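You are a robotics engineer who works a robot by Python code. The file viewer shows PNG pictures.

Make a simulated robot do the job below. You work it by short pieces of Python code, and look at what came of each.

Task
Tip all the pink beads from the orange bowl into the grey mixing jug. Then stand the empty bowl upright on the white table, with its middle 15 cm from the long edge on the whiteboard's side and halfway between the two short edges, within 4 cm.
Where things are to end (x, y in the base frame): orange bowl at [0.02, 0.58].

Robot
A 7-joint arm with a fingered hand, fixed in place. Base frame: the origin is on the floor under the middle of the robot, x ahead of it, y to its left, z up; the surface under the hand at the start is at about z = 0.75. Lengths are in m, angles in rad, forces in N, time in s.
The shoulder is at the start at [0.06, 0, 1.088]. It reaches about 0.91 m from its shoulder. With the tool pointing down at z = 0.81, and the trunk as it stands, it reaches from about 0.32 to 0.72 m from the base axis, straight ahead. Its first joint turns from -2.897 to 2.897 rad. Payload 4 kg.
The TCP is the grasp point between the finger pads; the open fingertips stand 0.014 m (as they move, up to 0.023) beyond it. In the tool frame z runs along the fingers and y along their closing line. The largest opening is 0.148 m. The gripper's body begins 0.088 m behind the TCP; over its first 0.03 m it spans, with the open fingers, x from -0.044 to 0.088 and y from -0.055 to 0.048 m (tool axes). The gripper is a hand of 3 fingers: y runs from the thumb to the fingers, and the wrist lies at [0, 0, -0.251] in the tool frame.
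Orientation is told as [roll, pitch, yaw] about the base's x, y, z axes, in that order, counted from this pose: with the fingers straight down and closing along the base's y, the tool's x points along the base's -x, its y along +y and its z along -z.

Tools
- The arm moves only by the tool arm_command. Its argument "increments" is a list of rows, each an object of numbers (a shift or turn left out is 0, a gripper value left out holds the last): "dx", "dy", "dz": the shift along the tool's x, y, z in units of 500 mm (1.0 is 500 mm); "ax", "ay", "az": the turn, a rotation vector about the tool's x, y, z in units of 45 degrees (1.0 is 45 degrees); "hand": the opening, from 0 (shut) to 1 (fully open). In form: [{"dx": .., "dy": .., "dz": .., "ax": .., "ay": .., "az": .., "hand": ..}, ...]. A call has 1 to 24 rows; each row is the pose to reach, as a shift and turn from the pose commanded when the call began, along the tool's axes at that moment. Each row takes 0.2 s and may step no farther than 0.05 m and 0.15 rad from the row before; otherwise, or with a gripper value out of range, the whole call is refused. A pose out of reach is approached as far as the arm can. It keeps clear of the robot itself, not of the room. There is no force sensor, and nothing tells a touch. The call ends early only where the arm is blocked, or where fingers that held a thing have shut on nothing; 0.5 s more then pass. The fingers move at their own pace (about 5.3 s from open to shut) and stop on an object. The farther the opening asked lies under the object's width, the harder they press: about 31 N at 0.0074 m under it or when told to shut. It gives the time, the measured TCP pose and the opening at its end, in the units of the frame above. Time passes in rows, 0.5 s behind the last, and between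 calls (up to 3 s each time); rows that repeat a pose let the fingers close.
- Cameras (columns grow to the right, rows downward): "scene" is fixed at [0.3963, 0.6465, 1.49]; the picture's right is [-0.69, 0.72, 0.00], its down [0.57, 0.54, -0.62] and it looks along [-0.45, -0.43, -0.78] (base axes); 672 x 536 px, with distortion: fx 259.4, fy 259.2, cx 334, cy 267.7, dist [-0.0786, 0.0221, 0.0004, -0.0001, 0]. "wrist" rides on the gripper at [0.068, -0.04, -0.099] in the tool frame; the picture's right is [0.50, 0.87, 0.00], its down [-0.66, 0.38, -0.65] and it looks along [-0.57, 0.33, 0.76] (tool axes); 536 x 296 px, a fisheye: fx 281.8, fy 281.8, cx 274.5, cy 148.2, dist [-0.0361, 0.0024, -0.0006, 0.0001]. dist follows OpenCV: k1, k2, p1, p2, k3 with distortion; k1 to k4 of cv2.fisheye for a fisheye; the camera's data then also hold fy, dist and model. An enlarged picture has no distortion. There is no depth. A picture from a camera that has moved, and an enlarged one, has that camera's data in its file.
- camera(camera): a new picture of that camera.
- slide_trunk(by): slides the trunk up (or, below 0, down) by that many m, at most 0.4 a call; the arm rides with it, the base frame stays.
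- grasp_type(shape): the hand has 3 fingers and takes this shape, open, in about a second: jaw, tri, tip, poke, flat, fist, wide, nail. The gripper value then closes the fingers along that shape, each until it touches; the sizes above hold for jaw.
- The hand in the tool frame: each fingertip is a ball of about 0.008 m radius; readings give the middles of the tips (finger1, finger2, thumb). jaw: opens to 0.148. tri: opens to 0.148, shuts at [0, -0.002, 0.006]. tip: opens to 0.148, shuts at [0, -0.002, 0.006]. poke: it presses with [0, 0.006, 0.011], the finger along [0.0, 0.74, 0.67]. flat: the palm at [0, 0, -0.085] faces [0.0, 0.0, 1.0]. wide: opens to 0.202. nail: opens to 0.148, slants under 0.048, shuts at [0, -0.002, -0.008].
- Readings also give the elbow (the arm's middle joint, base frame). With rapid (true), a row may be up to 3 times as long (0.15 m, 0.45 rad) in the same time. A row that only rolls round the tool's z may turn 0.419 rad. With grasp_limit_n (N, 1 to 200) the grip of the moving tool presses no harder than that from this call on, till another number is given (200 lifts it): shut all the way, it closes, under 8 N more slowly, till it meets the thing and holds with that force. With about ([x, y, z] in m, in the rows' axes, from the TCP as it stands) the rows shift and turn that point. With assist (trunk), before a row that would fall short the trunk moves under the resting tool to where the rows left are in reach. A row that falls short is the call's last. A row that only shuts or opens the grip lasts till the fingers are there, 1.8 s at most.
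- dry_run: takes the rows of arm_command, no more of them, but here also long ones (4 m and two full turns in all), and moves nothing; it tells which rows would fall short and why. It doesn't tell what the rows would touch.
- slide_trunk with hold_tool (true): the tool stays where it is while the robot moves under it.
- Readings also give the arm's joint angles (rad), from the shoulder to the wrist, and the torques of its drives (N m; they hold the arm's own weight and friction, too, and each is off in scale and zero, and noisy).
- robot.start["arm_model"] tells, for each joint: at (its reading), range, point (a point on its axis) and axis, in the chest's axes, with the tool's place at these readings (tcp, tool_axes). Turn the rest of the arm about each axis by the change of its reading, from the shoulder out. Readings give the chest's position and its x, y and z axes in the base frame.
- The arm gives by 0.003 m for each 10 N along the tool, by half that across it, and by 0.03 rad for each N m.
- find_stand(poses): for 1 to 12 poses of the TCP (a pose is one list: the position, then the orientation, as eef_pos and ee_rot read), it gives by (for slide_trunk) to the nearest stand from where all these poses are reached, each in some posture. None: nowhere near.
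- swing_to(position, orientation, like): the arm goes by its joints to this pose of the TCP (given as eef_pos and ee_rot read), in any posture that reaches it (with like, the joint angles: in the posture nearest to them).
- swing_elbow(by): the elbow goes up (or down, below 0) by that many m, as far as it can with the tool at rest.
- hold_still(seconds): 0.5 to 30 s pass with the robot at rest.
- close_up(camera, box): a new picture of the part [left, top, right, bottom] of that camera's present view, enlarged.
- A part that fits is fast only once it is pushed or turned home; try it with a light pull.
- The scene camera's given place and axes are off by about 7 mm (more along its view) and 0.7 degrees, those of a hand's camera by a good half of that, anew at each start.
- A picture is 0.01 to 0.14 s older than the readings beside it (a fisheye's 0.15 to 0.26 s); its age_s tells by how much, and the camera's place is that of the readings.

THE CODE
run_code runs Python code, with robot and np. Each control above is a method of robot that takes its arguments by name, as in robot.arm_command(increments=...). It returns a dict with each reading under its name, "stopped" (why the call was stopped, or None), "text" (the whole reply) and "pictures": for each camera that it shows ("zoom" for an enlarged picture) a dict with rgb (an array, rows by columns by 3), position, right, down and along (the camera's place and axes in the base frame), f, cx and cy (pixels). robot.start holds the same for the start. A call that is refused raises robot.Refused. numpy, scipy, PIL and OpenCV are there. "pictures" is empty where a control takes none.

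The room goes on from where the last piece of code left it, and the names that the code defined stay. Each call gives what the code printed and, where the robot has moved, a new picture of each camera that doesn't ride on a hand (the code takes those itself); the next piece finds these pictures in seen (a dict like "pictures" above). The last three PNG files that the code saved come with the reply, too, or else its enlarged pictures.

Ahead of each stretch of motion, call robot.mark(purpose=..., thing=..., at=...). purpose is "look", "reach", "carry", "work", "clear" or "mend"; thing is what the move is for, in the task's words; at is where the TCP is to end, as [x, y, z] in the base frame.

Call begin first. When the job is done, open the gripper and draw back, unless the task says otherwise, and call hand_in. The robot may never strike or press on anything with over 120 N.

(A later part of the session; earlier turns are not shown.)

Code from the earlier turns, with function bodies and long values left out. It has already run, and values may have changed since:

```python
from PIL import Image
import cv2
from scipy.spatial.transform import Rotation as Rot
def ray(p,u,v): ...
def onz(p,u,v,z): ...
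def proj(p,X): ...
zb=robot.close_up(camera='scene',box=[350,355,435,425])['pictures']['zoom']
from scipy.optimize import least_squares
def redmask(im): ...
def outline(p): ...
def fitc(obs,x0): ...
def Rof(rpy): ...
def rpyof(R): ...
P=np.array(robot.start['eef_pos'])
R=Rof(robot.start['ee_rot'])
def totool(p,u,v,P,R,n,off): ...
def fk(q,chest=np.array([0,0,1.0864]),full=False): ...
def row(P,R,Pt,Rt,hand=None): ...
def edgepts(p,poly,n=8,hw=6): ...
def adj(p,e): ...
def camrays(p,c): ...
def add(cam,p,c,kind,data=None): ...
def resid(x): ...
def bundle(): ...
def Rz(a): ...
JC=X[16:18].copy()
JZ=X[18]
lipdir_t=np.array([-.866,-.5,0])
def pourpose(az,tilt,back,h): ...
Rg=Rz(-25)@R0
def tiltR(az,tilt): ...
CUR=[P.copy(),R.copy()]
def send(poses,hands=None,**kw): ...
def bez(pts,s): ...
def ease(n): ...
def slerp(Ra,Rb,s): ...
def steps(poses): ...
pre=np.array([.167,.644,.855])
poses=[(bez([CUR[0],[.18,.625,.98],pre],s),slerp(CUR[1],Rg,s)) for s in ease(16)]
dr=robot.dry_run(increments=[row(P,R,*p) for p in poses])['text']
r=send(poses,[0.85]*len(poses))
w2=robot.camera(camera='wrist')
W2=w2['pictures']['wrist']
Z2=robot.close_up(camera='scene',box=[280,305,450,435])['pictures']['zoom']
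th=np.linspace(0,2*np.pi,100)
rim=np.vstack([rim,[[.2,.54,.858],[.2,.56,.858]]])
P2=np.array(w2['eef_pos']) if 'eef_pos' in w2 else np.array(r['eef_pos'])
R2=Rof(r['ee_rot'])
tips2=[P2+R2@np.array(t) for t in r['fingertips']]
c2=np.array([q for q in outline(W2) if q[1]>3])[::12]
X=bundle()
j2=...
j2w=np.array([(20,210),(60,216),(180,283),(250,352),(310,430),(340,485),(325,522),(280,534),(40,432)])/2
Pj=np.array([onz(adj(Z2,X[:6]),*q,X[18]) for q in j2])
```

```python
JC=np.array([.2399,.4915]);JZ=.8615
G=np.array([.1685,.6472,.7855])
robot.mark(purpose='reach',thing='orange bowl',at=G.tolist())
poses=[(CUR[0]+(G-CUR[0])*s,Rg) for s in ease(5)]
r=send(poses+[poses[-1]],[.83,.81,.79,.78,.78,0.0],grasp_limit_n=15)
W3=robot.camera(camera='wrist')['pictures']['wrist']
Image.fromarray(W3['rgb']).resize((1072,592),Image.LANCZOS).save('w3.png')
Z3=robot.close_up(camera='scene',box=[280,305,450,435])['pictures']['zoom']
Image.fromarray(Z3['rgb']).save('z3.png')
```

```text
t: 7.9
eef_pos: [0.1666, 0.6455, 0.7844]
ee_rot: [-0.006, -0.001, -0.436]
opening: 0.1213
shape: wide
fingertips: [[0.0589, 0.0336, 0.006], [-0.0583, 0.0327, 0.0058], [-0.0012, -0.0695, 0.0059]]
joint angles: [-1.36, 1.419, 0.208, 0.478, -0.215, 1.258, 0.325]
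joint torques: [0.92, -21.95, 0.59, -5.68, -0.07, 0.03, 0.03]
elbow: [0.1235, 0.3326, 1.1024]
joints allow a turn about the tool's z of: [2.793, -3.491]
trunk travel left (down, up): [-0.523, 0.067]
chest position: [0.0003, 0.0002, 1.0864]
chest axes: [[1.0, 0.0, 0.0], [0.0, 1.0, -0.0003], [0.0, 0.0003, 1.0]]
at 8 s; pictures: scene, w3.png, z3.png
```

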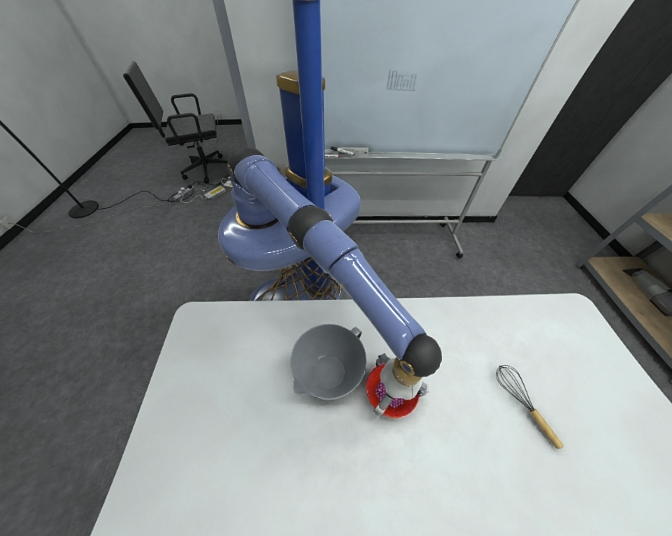

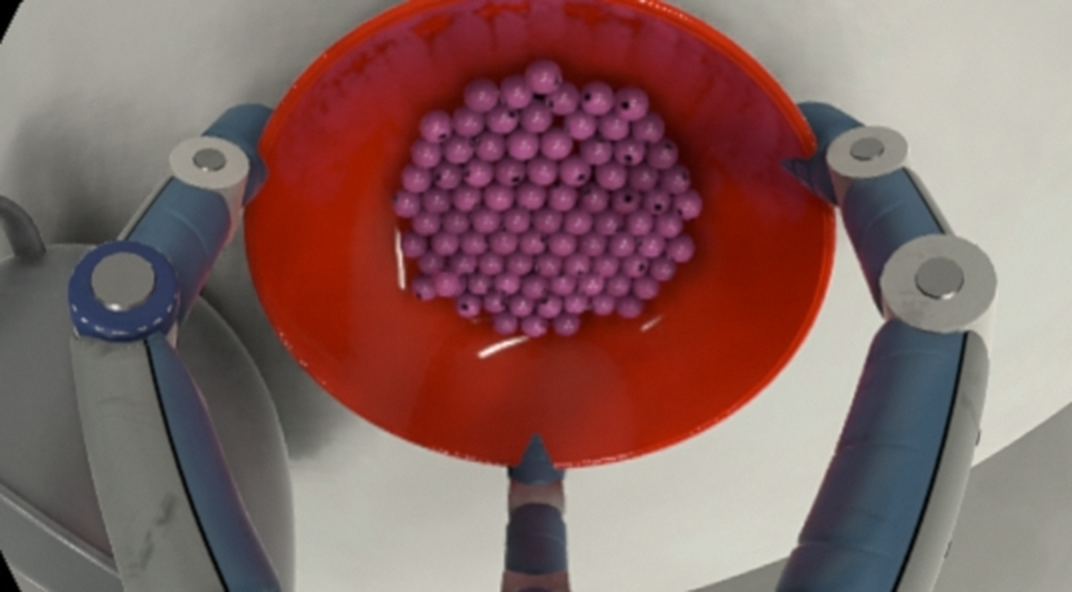

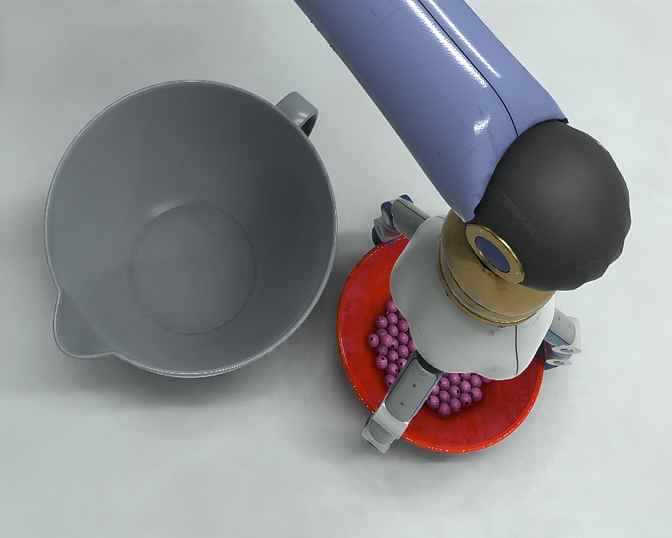

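```python
def rimintool(W,r_):
    Pm=np.array(r_['eef_pos']);Rm=Rof(r_['ee_rot']);q=adj(W,X[6:12])
    c=outline(W);c=cv2.convexHull(c[:,None])[:,0];c=[p for p in c if 3<p[1]<292]
    D=np.array([Rm.T@ray(q,*p)[1] for p in c]);o=Rm.T@(q['position']-Pm)
    def f(x):
        n=np.array([x[3],x[4],1]);n/=np.linalg.norm(n);Y=o+D*(((x[:3]-o)@n)/(D@n))[:,None]
        return np.linalg.norm(Y-x[:3],axis=1)-.0667
    s=least_squares(f,[0,0,-.005,0,0],loss='soft_l1',f_scale=.0005);return s.x,np.std(s.fun)
print(rimintool(W3,r))
for az in(-45,-55):
    pl=[([.167,.643,.85],tiltR(-55,1)),([.17,.635,.92],tiltR(-55,6)),pourpose(az,20,.025,.045)]+[pourpose(az,t,.02,.02) for t in(35,50,70,90,105,50)]+[pourpose(az,25,.025,.05),([.12,.58,.93],tiltR(-55,8)),([.025,.58,.87],Rg),([.025,.58,.785],Rg)]
    print(az,robot.dry_run(increments=[row(*CUR,*p) for p in pl])['text'])
L=np.array([.169,.637,.905])
poses=[(bez([CUR[0],[.167,.646,.85],L],s),tiltR(-55,4*s*s)) for s in ease(9)]
dr=robot.dry_run(increments=[row(*CUR,*p) for p in poses])['text'];print(dr,steps(poses));assert dr.startswith('every')
robot.mark(purpose='carry',thing='orange bowl',at=pourpose(-55,20,.025,.045)[0].tolist())
r=send(poses)
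W4=robot.camera(camera='wrist')['pictures']['wrist'];print(rimintool(W4,r))
Image.fromarray(W4['rgb']).resize((1072,592),Image.LANCZOS).save('w4.png')
Z4=robot.close_up(camera='scene',box=[280,305,450,435])['pictures']['zoom']
Image.fromarray(Z4['rgb']).save('z4.png')
```

```text
(array([-0.0018,  0.0006, -0.0066,  0.0031,  0.0233]), np.float64(0.00024352138027733863))
-45 every row is in reach
fingertips at the last pose, as now bent (base frame): [[-0.014, 0.636, 0.779], [0.091, 0.585, 0.779], [-0.006, 0.517, 0.779]]
-55 every row is in reach
fingertips at the last pose, as now bent (base frame): [[-0.014, 0.636, 0.779], [0.091, 0.585, 0.779], [-0.006, 0.517, 0.779]]
every row is in reach
fingertips at the last pose, as now bent (base frame): [[0.13, 0.692, 0.904], [0.236, 0.642, 0.896], [0.138, 0.574, 0.897]] (np.float64(0.01760371133838729), 0.01361094676109328)
t: 10.1
eef_pos: [0.1697, 0.637, 0.9058]
ee_rot: [0.028, 0.06, -0.436]
opening: 0.121
shape: wide
fingertips: [[0.059, 0.0327, 0.006], [-0.0582, 0.0327, 0.0062], [0.0, -0.0717, 0.0058]]
joint angles: [-1.292, 1.093, 0.243, 0.78, -0.173, 1.241, 0.319]
joint torques: [0.68, -20.45, 1.13, -6.06, 0.03, 0.03, 0.0]
elbow: [0.1403, 0.3077, 1.2124]
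joints allow a turn about the tool's z of: [2.967, -3.491]
trunk travel left (down, up): [-0.523, 0.067]
chest position: [0.0003, -0.0, 1.0864]
chest axes: [[1.0, 0.0, 0.0], [0.0, 1.0, -0.0001], [0.0, 0.0001, 1.0]]
(array([-0.0012, -0.0004, -0.0037,  0.0044,  0.0254]), np.float64(0.0002657556493154865))
at 10 s; pictures: scene, w4.png, z4.png
```

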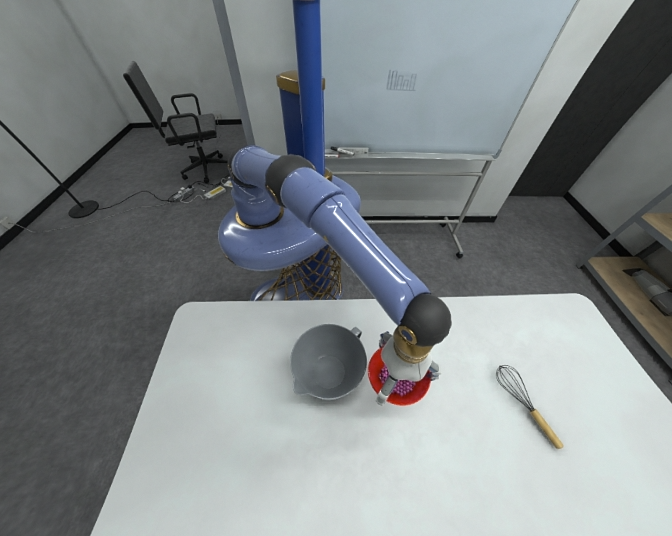

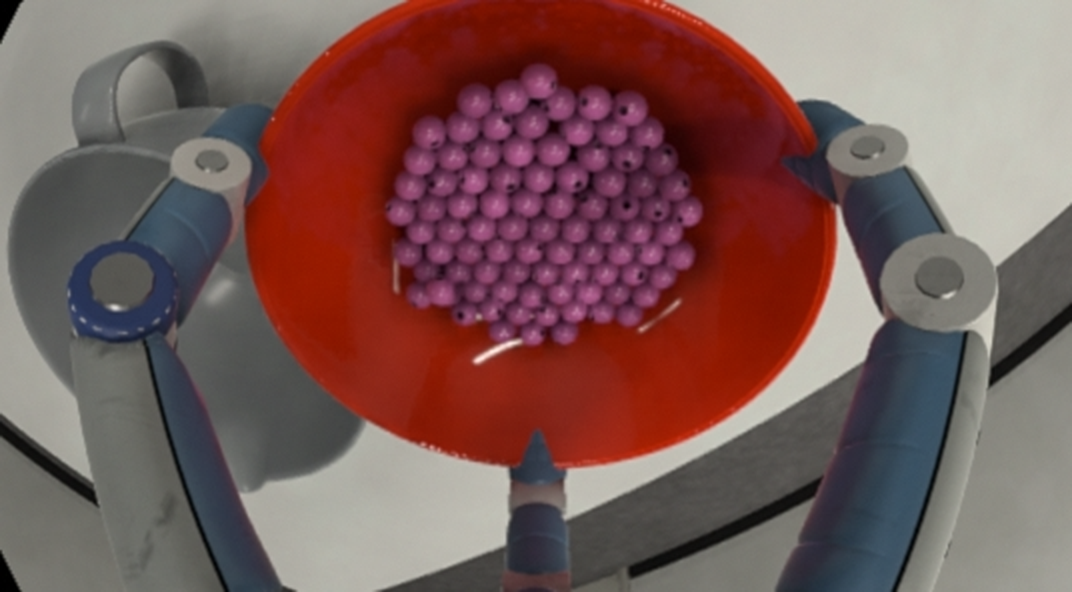

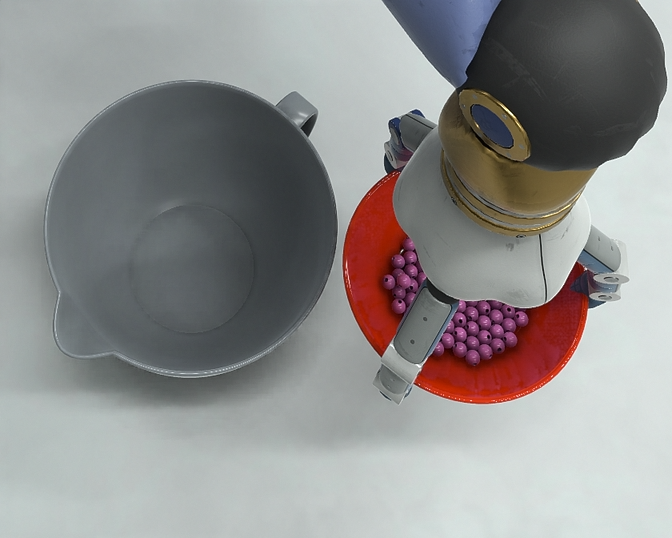

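```python
LIP=lipdir_t*0.0675+np.array([0,0,-0.004])
body=[]
for rr,zz in [(.067,-.005),(.064,.006),(.06,.016),(.053,.026),(.04,.036),(.03,.036),(.02,.036),(.01,.036)]:
    body+=[(rr*np.cos(t),rr*np.sin(t),zz,0) for t in np.linspace(0,2*np.pi,48,endpoint=False)]
for a in np.radians([30,150,270]):
    for rr,zz in [(.069,.006),(.072,-.005),(.074,-.016),(.071,-.033),(.066,-.05),(.055,-.07),(.04,-.09)]: body.append((rr*np.cos(a),rr*np.sin(a),zz,.012))
for zz,rr in [(-.11,.048),(-.14,.045),(-.18,.045),(-.25,.055)]: body.append((0,0,zz,rr))
body.append((.068,-.04,-.105,.025));body=np.array(body)
def clear(p):
    Y=p[0]+body[:,:3]@p[1].T;rad=np.hypot(*(Y[:,:2]-JC).T)
    d=np.hypot(rad-.092,Y[:,2]-JZ)-body[:,3]
    H=np.array([[JC[0]+k,JC[1]+j,JZ] for k in(-.1,-.11,-.118,.1,.11) for j in(-.01,0,.01)])
    d2=(np.linalg.norm(Y[:,None]-H,axis=2).min(1)-body[:,3])
    return round(float(min(d.min(),d2.min())),3)
from scipy.interpolate import PchipInterpolator
hf=PchipInterpolator([20,35,50,70,90,105],[.036,.022,.013,.008,.008,.022]);bf=PchipInterpolator([20,35,50,70,90,105],[.02,.018,.018,.018,.015,.015])
def pp(t): return pourpose(-55,t,float(bf(t)),float(hf(t)))
print([(t,clear(pp(t))) for t in range(20,106,5)])
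T0=pp(20)[0]
poses=[(bez([CUR[0],[.175,.615,.925],T0],s),tiltR(-55,4+16*s)) for s in ease(8)]
print(T0,[clear(p) for p in poses],steps(poses))
assert min(clear(p) for p in poses)>=.008
r=send(poses)
W5=robot.camera(camera='wrist')['pictures']['wrist'];print(rimintool(W5,r))
Image.fromarray(W5['rgb']).resize((1072,592),Image.LANCZOS).save('w5.png')
Z5=robot.close_up(camera='scene',box=[280,305,450,435])['pictures']['zoom']
Image.fromarray(Z5['rgb']).save('z5.png')
```

```text
[(20, 0.016), (25, 0.016), (30, 0.016), (35, 0.017), (40, 0.018), (45, 0.02), (50, 0.022), (55, 0.024), (60, 0.026), (65, 0.027), (70, 0.029), (75, 0.031), (80, 0.034), (85, 0.036), (90, 0.028), (95, 0.02), (100, 0.016), (105, 0.013)]
[0.1913 0.561  0.9168] [0.022, 0.021, 0.02, 0.015, 0.013, 0.014, 0.015, 0.016] (np.float64(0.014073475831971221), 0.045542185169227055)
t: 12.0
eef_pos: [0.1923, 0.5616, 0.9174]
ee_rot: [0.184, 0.302, -0.412]
opening: 0.1208
shape: wide
fingertips: [[0.059, 0.0327, 0.006], [-0.0594, 0.0326, 0.0065], [0.0, -0.0717, 0.0058]]
joint angles: [-0.929, 0.738, 0.426, 1.534, 0.003, 0.705, 0.089]
joint torques: [0.32, -15.99, 2.6, -5.35, 0.19, -0.13, 0.04]
elbow: [0.1955, 0.2095, 1.3134]
joints allow a turn about the tool's z of: [3.491, -3.84]
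trunk travel left (down, up): [-0.523, 0.067]
chest position: [0.0004, -0.0, 1.0864]
chest axes: [[1.0, 0.0, -0.0001], [0.0, 1.0, -0.0001], [0.0001, 0.0001, 1.0]]
(array([-0.001 , -0.001 , -0.0043,  0.    ,  0.0149]), np.float64(0.00017396227903676217))
at 12 s; pictures: scene, w5.png, z5.png
```

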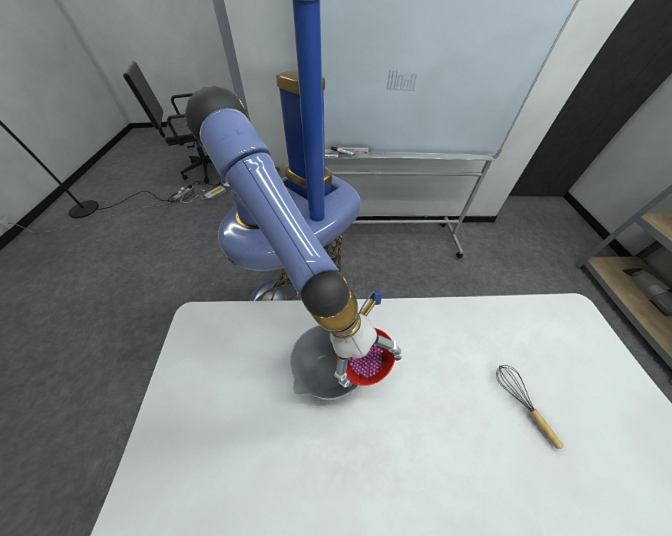

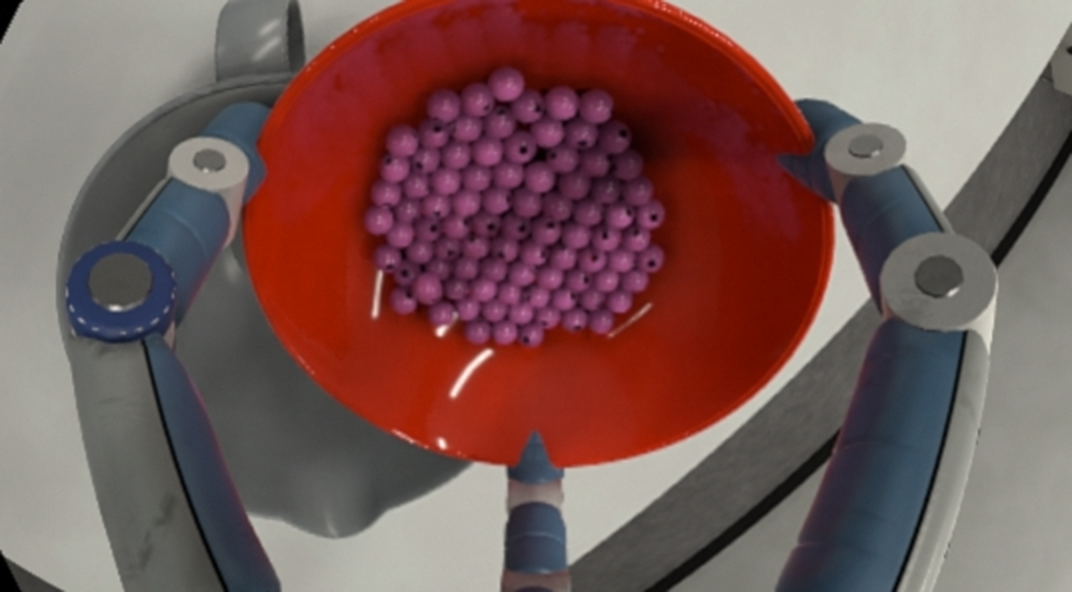

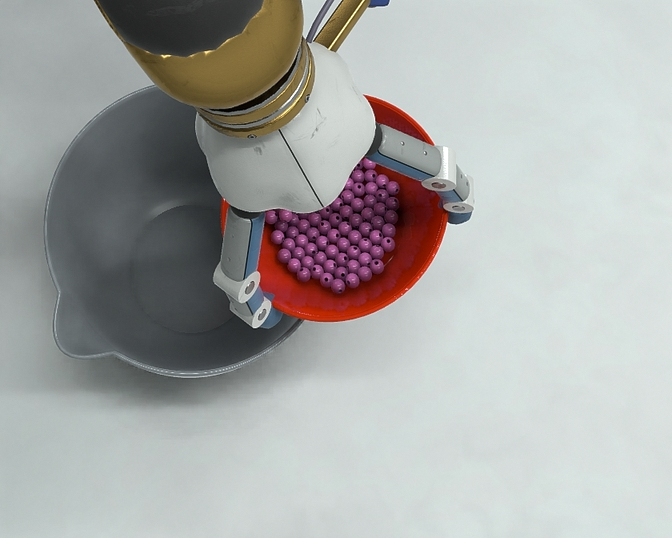

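```python
ts=[22.5,26,30,34,38,41.5,44.5,47]+list(np.arange(49,80,2.0))
poses=[pp(t) for t in ts];print(len(poses),ts[-1],steps(poses))
dr=robot.dry_run(increments=[row(*CUR,*p) for p in poses[1::2]+[pp(90),pp(100)]])['text'];print(dr);assert dr.startswith('every')
robot.mark(purpose='work',thing='pink beads from the orange bowl into the grey mixing jug',at=pp(92)[0].tolist())
r=send(poses)
W6=robot.camera(camera='wrist')['pictures']['wrist']
Image.fromarray(W6['rgb']).resize((1072,592),Image.LANCZOS).save('w6.png')
Z6=robot.close_up(camera='scene',box=[250,290,420,420])['pictures']['zoom']
Image.fromarray(Z6['rgb']).save('z6.png')
```

```text
24 79.0 (np.float64(0.0027775676888731103), 0.06981317007977333)
every row is in reach
fingertips at the last pose, as now bent (base frame): [[0.238, 0.492, 1.011], [0.276, 0.54, 0.911], [0.177, 0.472, 0.91]]
t: 17.4
eef_pos: [0.219, 0.519, 0.9346]
ee_rot: [1.204, 1.019, 0.29]
opening: 0.1201
shape: wide
fingertips: [[0.0592, 0.0319, 0.0064], [-0.0587, 0.0315, 0.0051], [-0.0003, -0.0718, 0.0056]]
joint angles: [0.079, 1.562, 1.262, 1.88, 0.162, 0.368, -0.86]
joint torques: [0.89, -13.27, 8.86, 0.46, 0.31, 0.51, 0.04]
elbow: [0.3982, 0.0083, 1.0808]
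joints allow a turn about the tool's z of: [4.712, -3.142]
trunk travel left (down, up): [-0.523, 0.067]
chest position: [0.0004, 0.0001, 1.0864]
chest axes: [[1.0, 0.0, -0.0001], [0.0, 1.0, -0.0002], [0.0001, 0.0002, 1.0]]
at 18 s; pictures: scene, w6.png, z6.png
```

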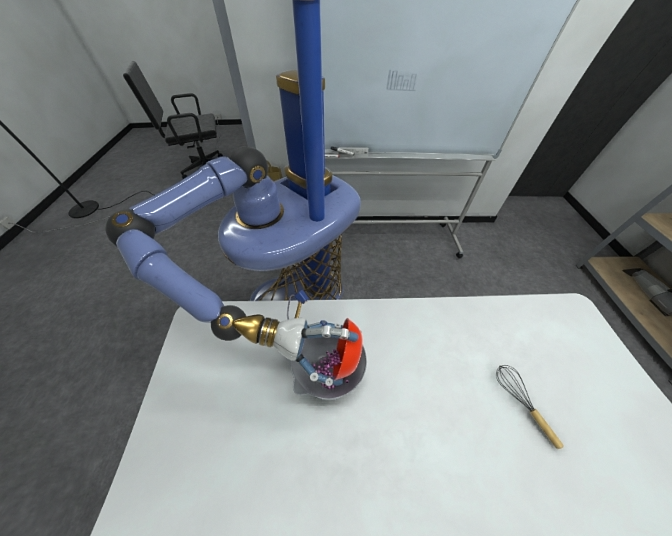

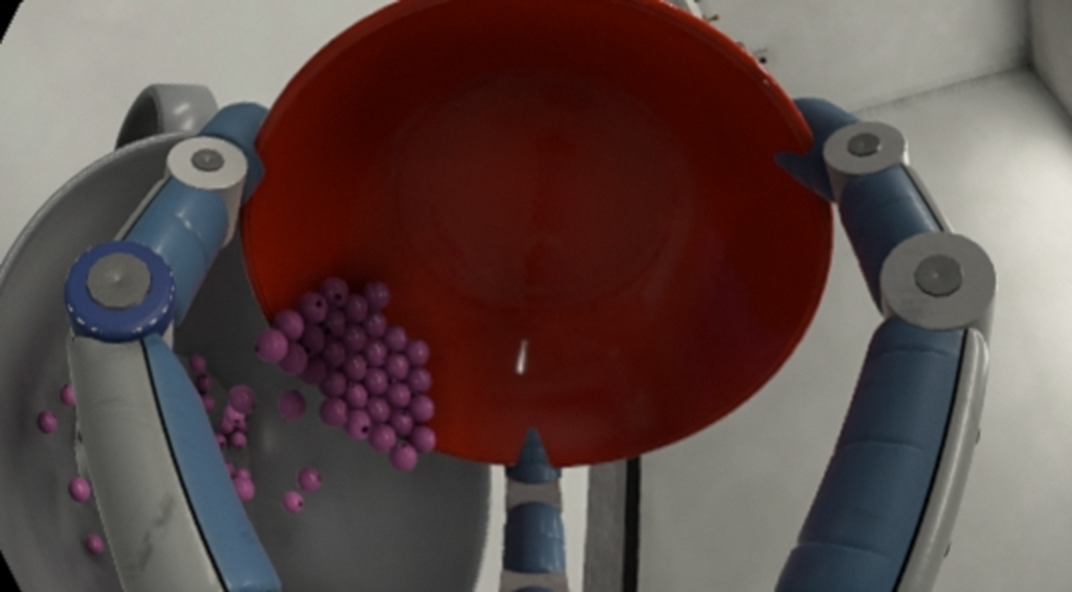

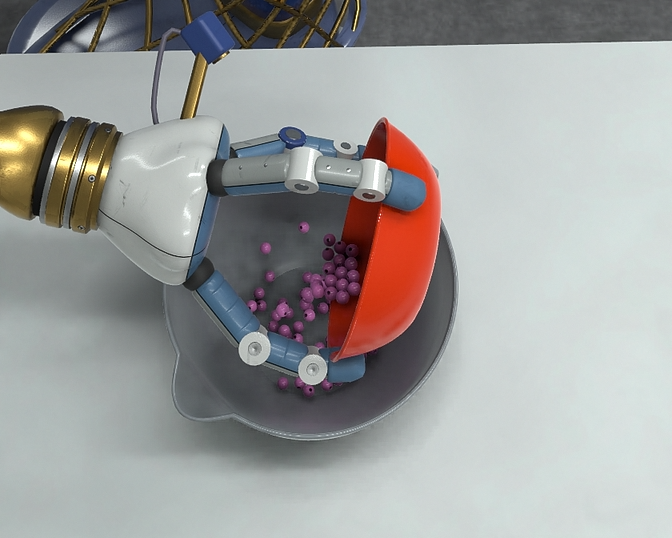

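```python
poses=[pp(t) for t in [80.5,82.5,84.5,86.5,88.5,90.5,92.5,94.5,96,97]]
r=send(poses)
W7=robot.camera(camera='wrist')['pictures']['wrist'];print(rimintool(W7,r))
Image.fromarray(W7['rgb']).resize((1072,592),Image.LANCZOS).save('w7.png')
Z7=robot.close_up(camera='scene',box=[250,290,420,420])['pictures']['zoom']
Image.fromarray(Z7['rgb']).save('z7.png')
```

```text
t: 21.8
eef_pos: [0.2339, 0.5011, 0.9396]
ee_rot: [1.816, 1.036, 0.818]
opening: 0.1204
shape: wide
fingertips: [[0.0592, 0.0319, 0.0064], [-0.059, 0.0309, 0.0058], [-0.0003, -0.0718, 0.0056]]
joint angles: [0.185, 1.888, 1.321, 1.803, 0.138, 0.564, -1.038]
joint torques: [0.6, -12.79, 8.57, 2.56, 0.47, 0.71, 0.06]
elbow: [0.3776, -0.0253, 0.9748]
joints allow a turn about the tool's z of: [4.712, -2.269]
trunk travel left (down, up): [-0.523, 0.067]
chest position: [0.0004, 0.0001, 1.0864]
chest axes: [[1.0, 0.0, -0.0001], [0.0, 1.0, -0.0002], [0.0001, 0.0002, 1.0]]
(array([ 0.0053, -0.0414, -0.0965, -0.0039, -0.0773]), np.float64(3.204500889824171e-13))
at 22 s; pictures: scene, w7.png, z7.png
```

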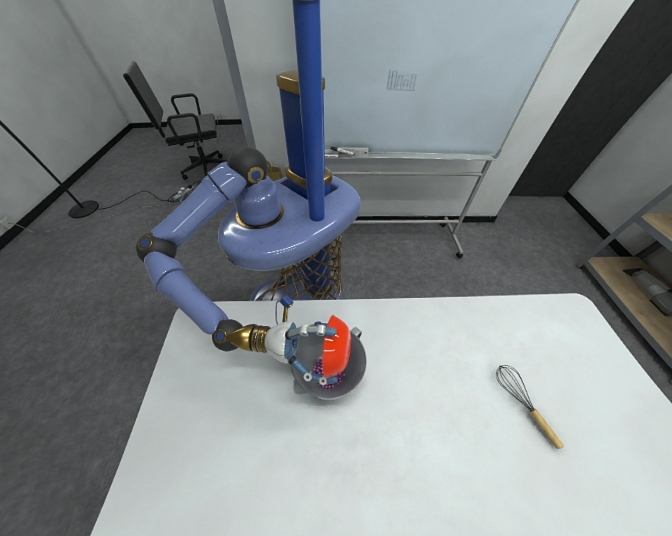

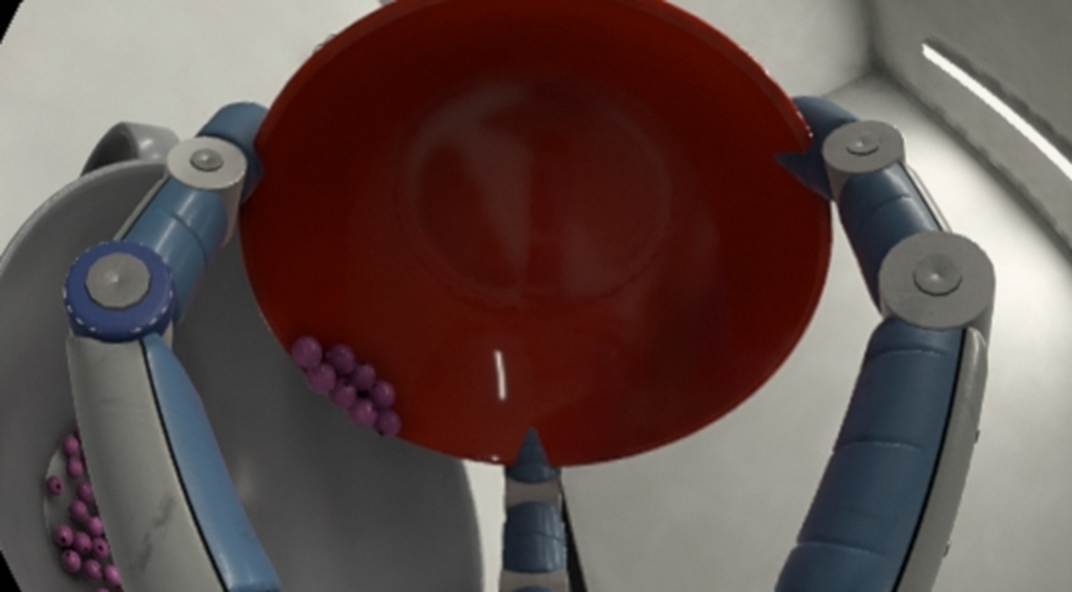

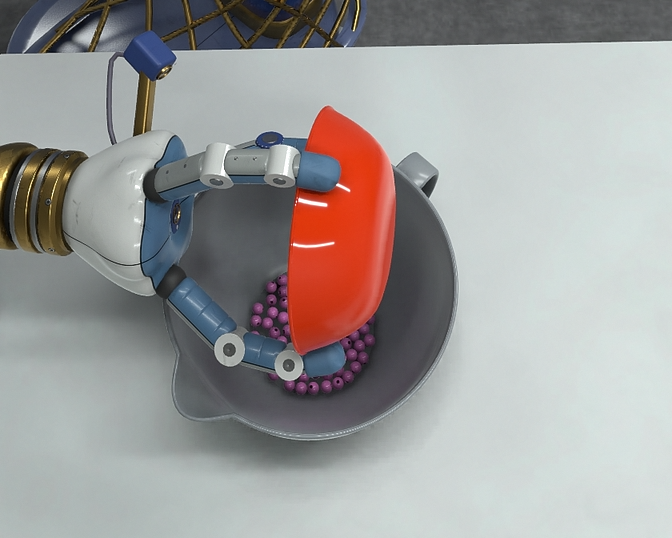

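```python
W7b=robot.camera(camera='wrist')['pictures']['wrist']
zz=robot.close_up(camera='wrist',box=[120,140,240,240])['pictures']['zoom']
Image.fromarray(np.clip(zz['rgb']*1.8,0,255).astype(np.uint8)).save('lip.png')
for t in(97,105,110,115,120,125,130,135):
    out=[]
    for b in(.015,0,-.015,-.025):
        h=next(h for h in np.arange(0,.15,.002) if clear(pourpose(-55,t,b,h))>=.012);p=pourpose(-55,t,b,h)
        out.append((b,round(float(h),3),round(float((p[0]-p[1][:,2]*.251)[2]),3)))
    print(t,out)
pl=[pourpose(-55,t,b,h) for t,b,h in[(105,.005,.024),(110,-.005,.03),(115,-.012,.036),(120,-.015,.044),(125,-.015,.052),(130,-.015,.065)]]
print([clear(p) for p in pl]);print(robot.dry_run(increments=[row(*CUR,*p) for p in pl])['text'])
```

```text
97 [(0.015, 0.006, 0.904), (0, 0.002, 0.9), (-0.015, 0.0, 0.898), (-0.025, 0.0, 0.898)]
105 [(0.015, 0.022, 0.885), (0, 0.016, 0.879), (-0.015, 0.004, 0.867), (-0.025, 0.002, 0.865)]
110 [(0.015, 0.032, 0.872), (0, 0.024, 0.864), (-0.015, 0.012, 0.852), (-0.025, 0.006, 0.846)]
115 [(0.015, 0.042, 0.86), (0, 0.034, 0.852), (-0.015, 0.02, 0.838), (-0.025, 0.012, 0.83)]
120 [(0.015, 0.052, 0.848), (0, 0.044, 0.84), (-0.015, 0.03, 0.826), (-0.025, 0.016, 0.812)]
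125 [(0.015, 0.064, 0.839), (0, 0.056, 0.831), (-0.015, 0.04, 0.815), (-0.025, 0.022, 0.797)]
130 [(0.015, 0.076, 0.83), (0, 0.068, 0.822), (-0.015, 0.054, 0.808), (-0.025, 0.032, 0.786)]
135 [(0.015, 0.092, 0.827), (0, 0.08, 0.815), (-0.015, 0.066, 0.801), (-0.025, 0.05, 0.785)]
[0.018, 0.019, 0.021, 0.021, 0.019, 0.02]
every row is in reach
fingertips at the last pose, as now bent (base frame): [[0.291, 0.413, 1.036], [0.301, 0.501, 0.957], [0.204, 0.433, 0.957]]
at 22 s; pictures: scene, lip.png
```

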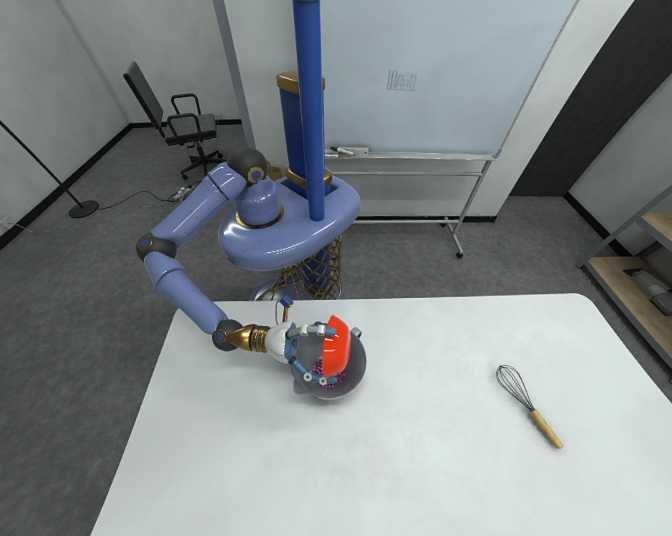

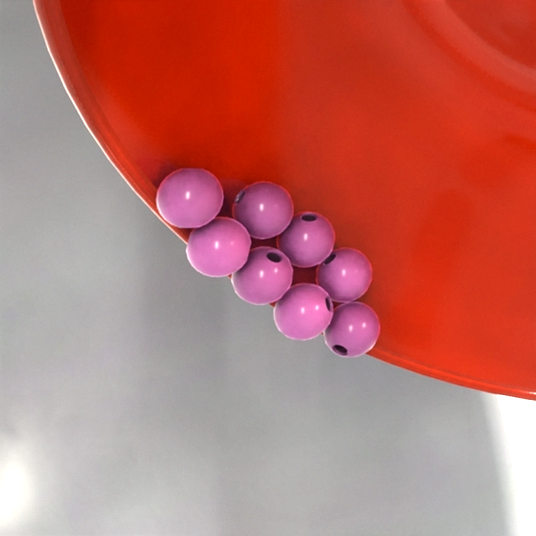

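```python
hf=PchipInterpolator([20,35,50,70,90,97,105,110,115,120,125,130],[.036,.022,.013,.008,.008,float(hf(97)),.024,.03,.036,.044,.052,.065])
bf=PchipInterpolator([20,35,50,70,90,97,105,110,115,120,125,130],[.02,.018,.018,.018,.015,.015,.005,-.004,-.01,-.013,-.015,-.015])
poses=[pp(t) for t in 97+23*ease(10)];print([clear(p) for p in poses],steps(poses))
robot.mark(purpose='work',thing='pink beads from the orange bowl into the grey mixing jug',at=poses[-1][0].tolist())
r=send(poses)
W8=robot.camera(camera='wrist')['pictures']['wrist']
Image.fromarray(W8['rgb']).resize((1072,592),Image.LANCZOS).save('w8.png')
Z8=robot.close_up(camera='scene',box=[220,290,390,420])['pictures']['zoom']
Image.fromarray(Z8['rgb']).save('z8.png')
```

```text
[0.017, 0.017, 0.017, 0.018, 0.018, 0.019, 0.019, 0.02, 0.02, 0.02] (np.float64(0.009576631029647531), 0.052667055508181036)
t: 24.3
eef_pos: [0.2635, 0.4565, 0.9646]
ee_rot: [2.432, 0.851, 1.324]
opening: 0.1204
shape: wide
fingertips: [[0.0592, 0.0319, 0.0064], [-0.059, 0.0309, 0.0058], [-0.0003, -0.0718, 0.0056]]
joint angles: [0.211, 1.983, 1.225, 1.676, 0.499, 0.969, -1.401]
joint torques: [1.13, -13.02, 8.06, 3.16, 0.55, 0.77, 0.06]
elbow: [0.3629, -0.0314, 0.94]
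joints allow a turn about the tool's z of: [4.887, -1.571]
trunk travel left (down, up): [-0.523, 0.067]
chest position: [0.0003, -0.0, 1.0861]
chest axes: [[1.0, 0.0, 0.0], [0.0, 1.0, -0.0001], [0.0, 0.0001, 1.0]]
at 24 s; pictures: scene, w8.png, z8.png
```

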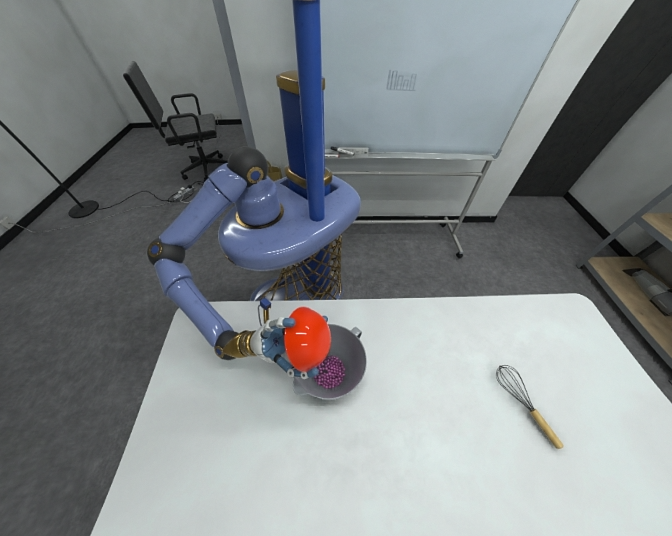

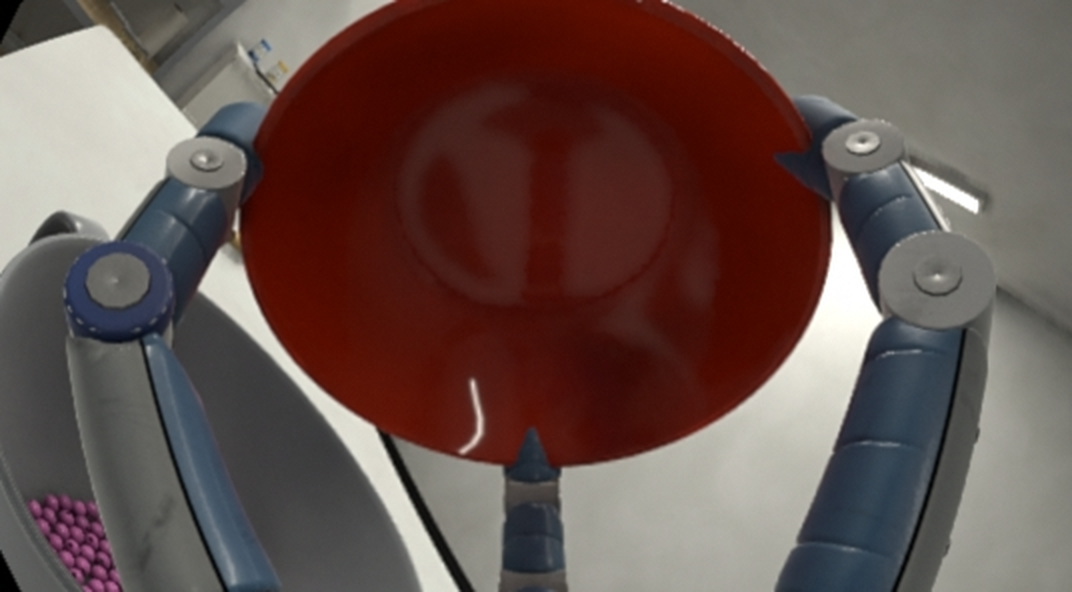

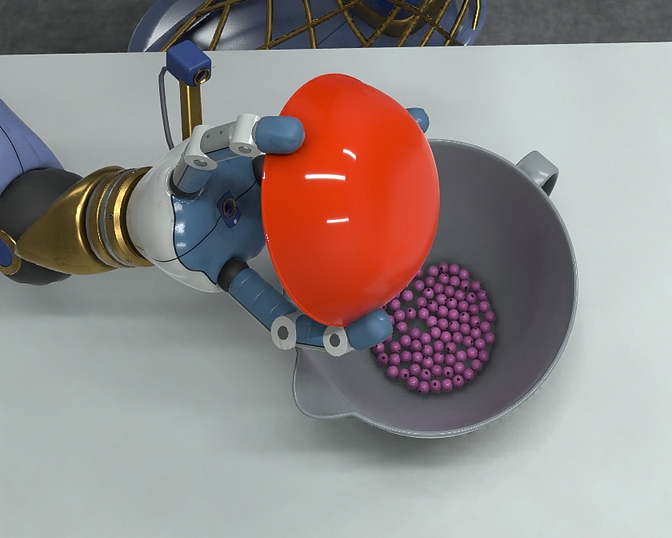

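```python
TG=np.array([.022,.581,.786])
above=TG+[0,0,.014]
n=24;ss=ease(n)
tl=np.r_[120*(1-ease(20)),np.zeros(4)]
poses=[(bez([CUR[0],[.2,.54,.98],[.03,.585,.99],[.022,.581,.91],above],s),tiltR(-55,t)) for s,t in zip(ss,tl)]
print([clear(p) for p in poses],steps(poses))
dr=robot.dry_run(increments=[row(*CUR,*p) for p in poses])['text'];print(dr)
assert dr.startswith('every') and min(clear(p) for p in poses)>=.018 and steps(poses)[1]<.15
robot.mark(purpose='carry',thing='empty orange bowl',at=TG.tolist())
r=send(poses)
W9=robot.camera(camera='wrist')['pictures']['wrist'];print(rimintool(W9,r))
Image.fromarray(W9['rgb']).resize((1072,592),Image.LANCZOS).save('w9.png')
Z9=robot.close_up(camera='scene',box=[280,285,470,430])['pictures']['zoom']
Image.fromarray(Z9['rgb']).save('z9.png')
```

```text
[0.021, 0.023, 0.028, 0.037, 0.049, 0.06, 0.053, 0.049, 0.048, 0.05, 0.053, 0.054, 0.056, 0.057, 0.058, 0.058, 0.057, 0.057, 0.058, 0.061, 0.066, 0.072, 0.074, 0.076] (np.float64(0.02254885294882755), 0.13841333632941039)
every row is in reach
fingertips at the last pose, as now bent (base frame): [[-0.019, 0.635, 0.794], [0.088, 0.584, 0.794], [-0.009, 0.516, 0.794]]
t: 29.5
eef_pos: [0.0218, 0.5809, 0.8]
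ee_rot: [0.002, 0.002, -0.439]
opening: 0.1203
shape: wide
fingertips: [[0.0598, 0.0304, 0.0051], [-0.059, 0.0309, 0.0058], [-0.0003, -0.0718, 0.0056]]
joint angles: [-1.702, 1.038, -0.119, 1.223, 0.133, 0.885, 0.426]
joint torques: [0.88, -19.28, -0.79, -5.26, -0.07, -0.04, 0.06]
elbow: [0.0233, 0.3063, 1.225]
joints allow a turn about the tool's z of: [1.222, -4.014]
trunk travel left (down, up): [-0.523, 0.067]
chest position: [0.0002, 0.0001, 1.0862]
chest axes: [[1.0, 0.0, 0.0001], [0.0, 1.0, -0.0002], [-0.0001, 0.0002, 1.0]]
(array([-0.0012, -0.0019, -0.0045, -0.0009,  0.0199]), np.float64(0.00017440535024361114))
at 29 s; pictures: scene, w9.png, z9.png
```

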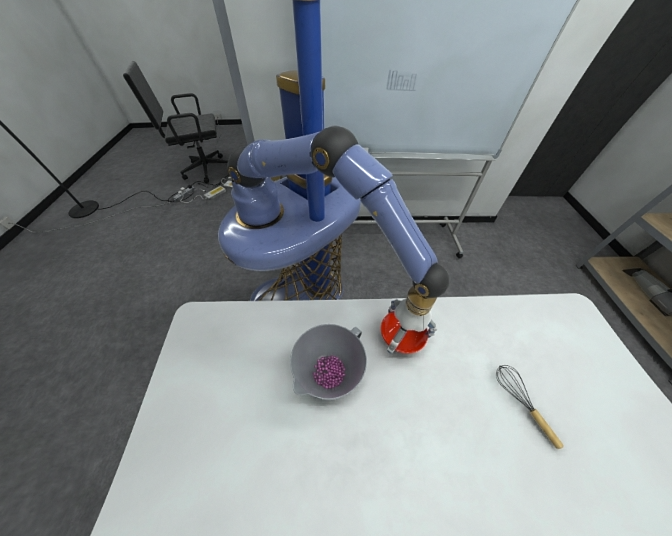

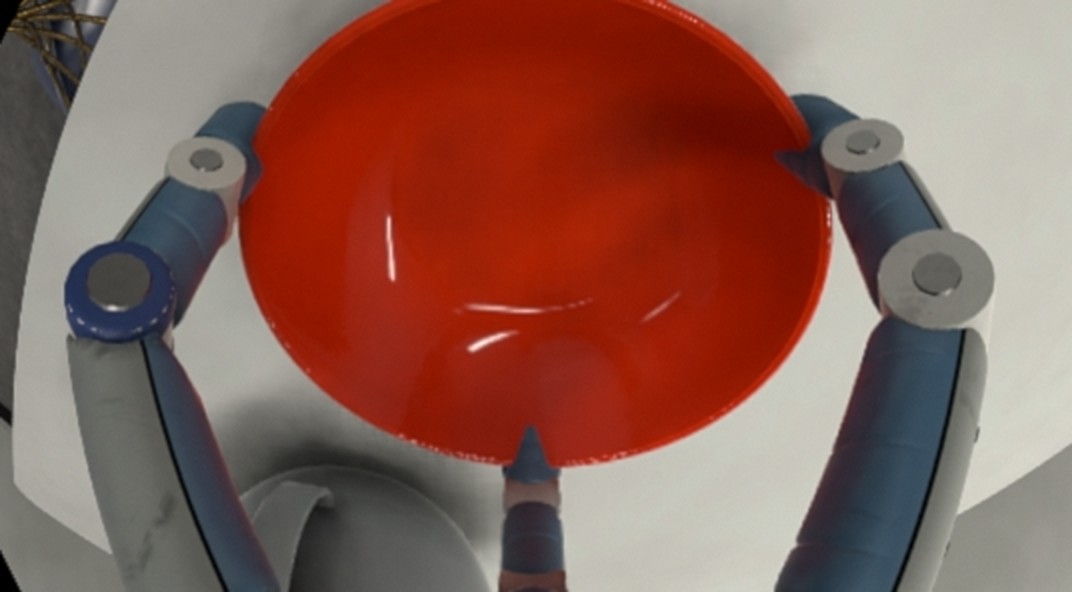

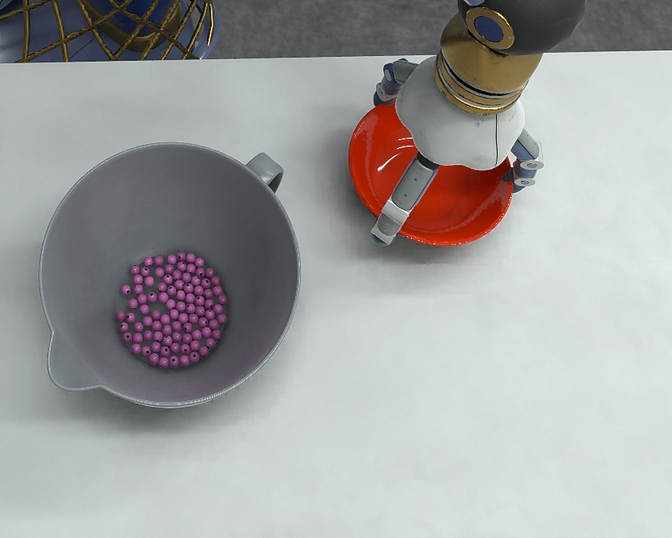

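```python
TG=np.array([.022,.581,.7852])
poses=[(CUR[0]+(TG-CUR[0])*s,Rg) for s in (.45,.8,1.)]
r=send(poses)
up=np.array([.025,.565,.93])
robot.mark(purpose='clear',thing='empty orange bowl',at=up.tolist())
poses=[(TG,Rg)]+[(bez([TG,TG+[0,0,.09],up],s),Rg) for s in ease(7)]
r=send(poses,[.83]*len(poses))
W10=robot.camera(camera='wrist')['pictures']['wrist']
Image.fromarray(W10['rgb']).resize((1072,592),Image.LANCZOS).save('w10.png')
Z10=robot.close_up(camera='scene',box=[280,285,470,430])['pictures']['zoom']
Image.fromarray(Z10['rgb']).save('z10.png')
```

```text
t: 30.6
eef_pos: [0.0223, 0.581, 0.7849]
ee_rot: [0.002, 0.002, -0.439]
opening: 0.1204
shape: wide
fingertips: [[0.0598, 0.0304, 0.0051], [-0.059, 0.0309, 0.0058], [-0.0003, -0.0718, 0.0056]]
joint angles: [-1.7, 1.068, -0.115, 1.211, 0.133, 0.866, 0.426]
joint torques: [0.71, -19.78, -0.88, -4.68, -0.07, -0.03, 0.02]
elbow: [0.0223, 0.311, 1.2168]
joints allow a turn about the tool's z of: [1.222, -4.014]
trunk travel left (down, up): [-0.523, 0.067]
chest position: [0.0002, 0.0002, 1.0862]
chest axes: [[1.0, 0.0, 0.0001], [0.0, 1.0, -0.0003], [-0.0001, 0.0003, 1.0]]
t: 34.1
eef_pos: [0.0247, 0.5654, 0.9311]
ee_rot: [0.002, 0.002, -0.439]
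opening: 0.1655
shape: wide
fingertips: [[0.0792, 0.0447, 0.0003], [-0.0791, 0.0457, -0.0005], [-0.0001, -0.092, -0.0005]]
joint angles: [-1.723, 0.784, -0.152, 1.279, 0.122, 1.084, 0.426]
joint torques: [0.45, -17.21, -0.72, -5.58, -0.05, 0.12, 0.1]
elbow: [0.026, 0.2633, 1.3012]
joints allow a turn about the tool's z of: [1.222, -4.014]
trunk travel left (down, up): [-0.523, 0.067]
chest position: [0.0002, 0.0002, 1.0866]
chest axes: [[1.0, 0.0, 0.0001], [0.0, 1.0, -0.0002], [-0.0001, 0.0002, 1.0]]
at 34 s; pictures: scene, w10.png, z10.png
```

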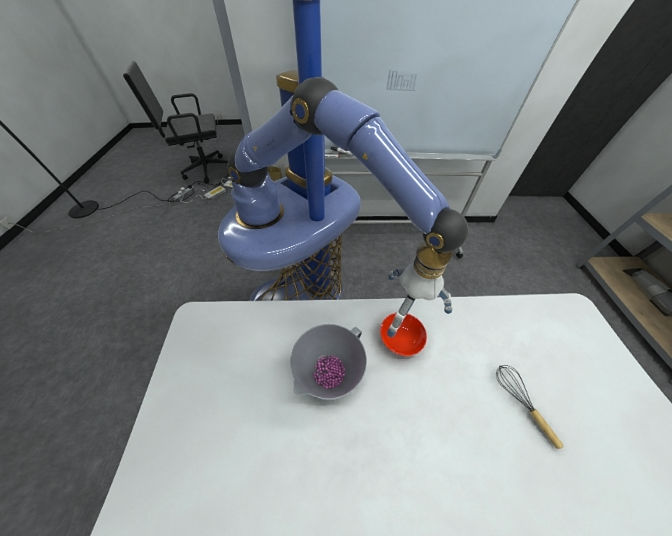

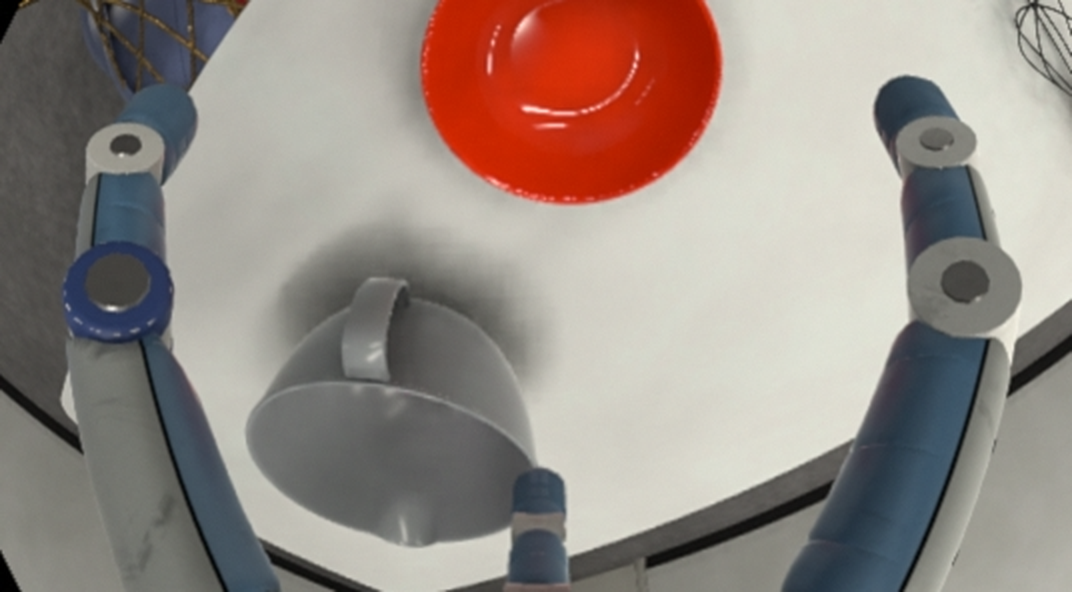

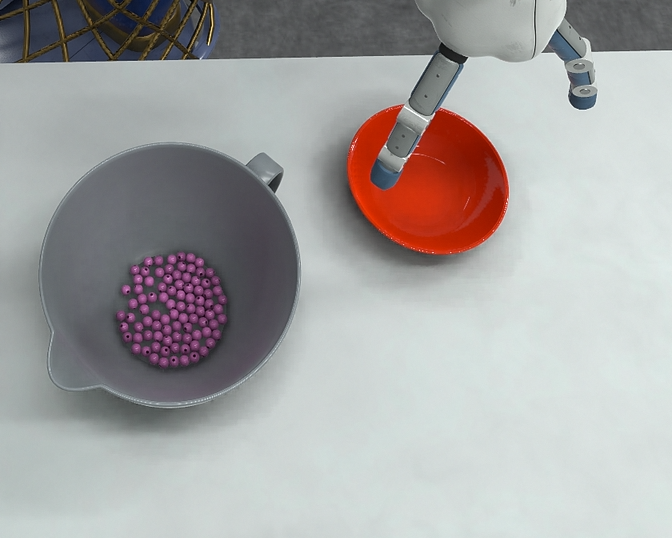

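```python
c1=cv2.convexHull(outline(Z10)[:,None])[:,0];c2=[q for q in outline(W10) if q[1]>3][::6]
b,sd=fitc([(adj(Z10,X[:6]),c1),(adj(W10,X[6:12]),c2)],[.02,.58,.79,.067]);print(b,sd)
a=X[23];print('from long edge',b[:2]@[np.cos(a),np.sin(a)]-X[24],'off middle',b[:2]@[-np.sin(a),np.cos(a)]-(X[26]+X[27])/2)
zj=robot.close_up(camera='scene',box=[303,351,355,393])['pictures']['zoom']
Image.fromarray(np.hstack([np.array(Image.fromarray(zb['rgb'][140:420,170:450]).resize((538,538),Image.LANCZOS)),zj['rgb']])).save('cmp.png')
print(onz(adj(zj,X[:6]),336,269,.76))
tiles=[robot.close_up(camera='scene',box=bx)['pictures']['zoom']['rgb'] for bx in([60,200,360,400],[360,200,660,400],[60,336,360,536],[360,336,660,536])]
Image.fromarray(np.vstack([np.hstack(tiles[:2]),np.hstack(tiles[2:])])).save('tiles.png')
```

```text
[0.0237 0.5782 0.7908 0.0667] 0.00045643723834555257
from long edge 0.1422097176905595 off middle 0.0012454780284971712
[0.2424 0.4938 0.76  ]
at 34 s; pictures: cmp.png, tiles.png
```

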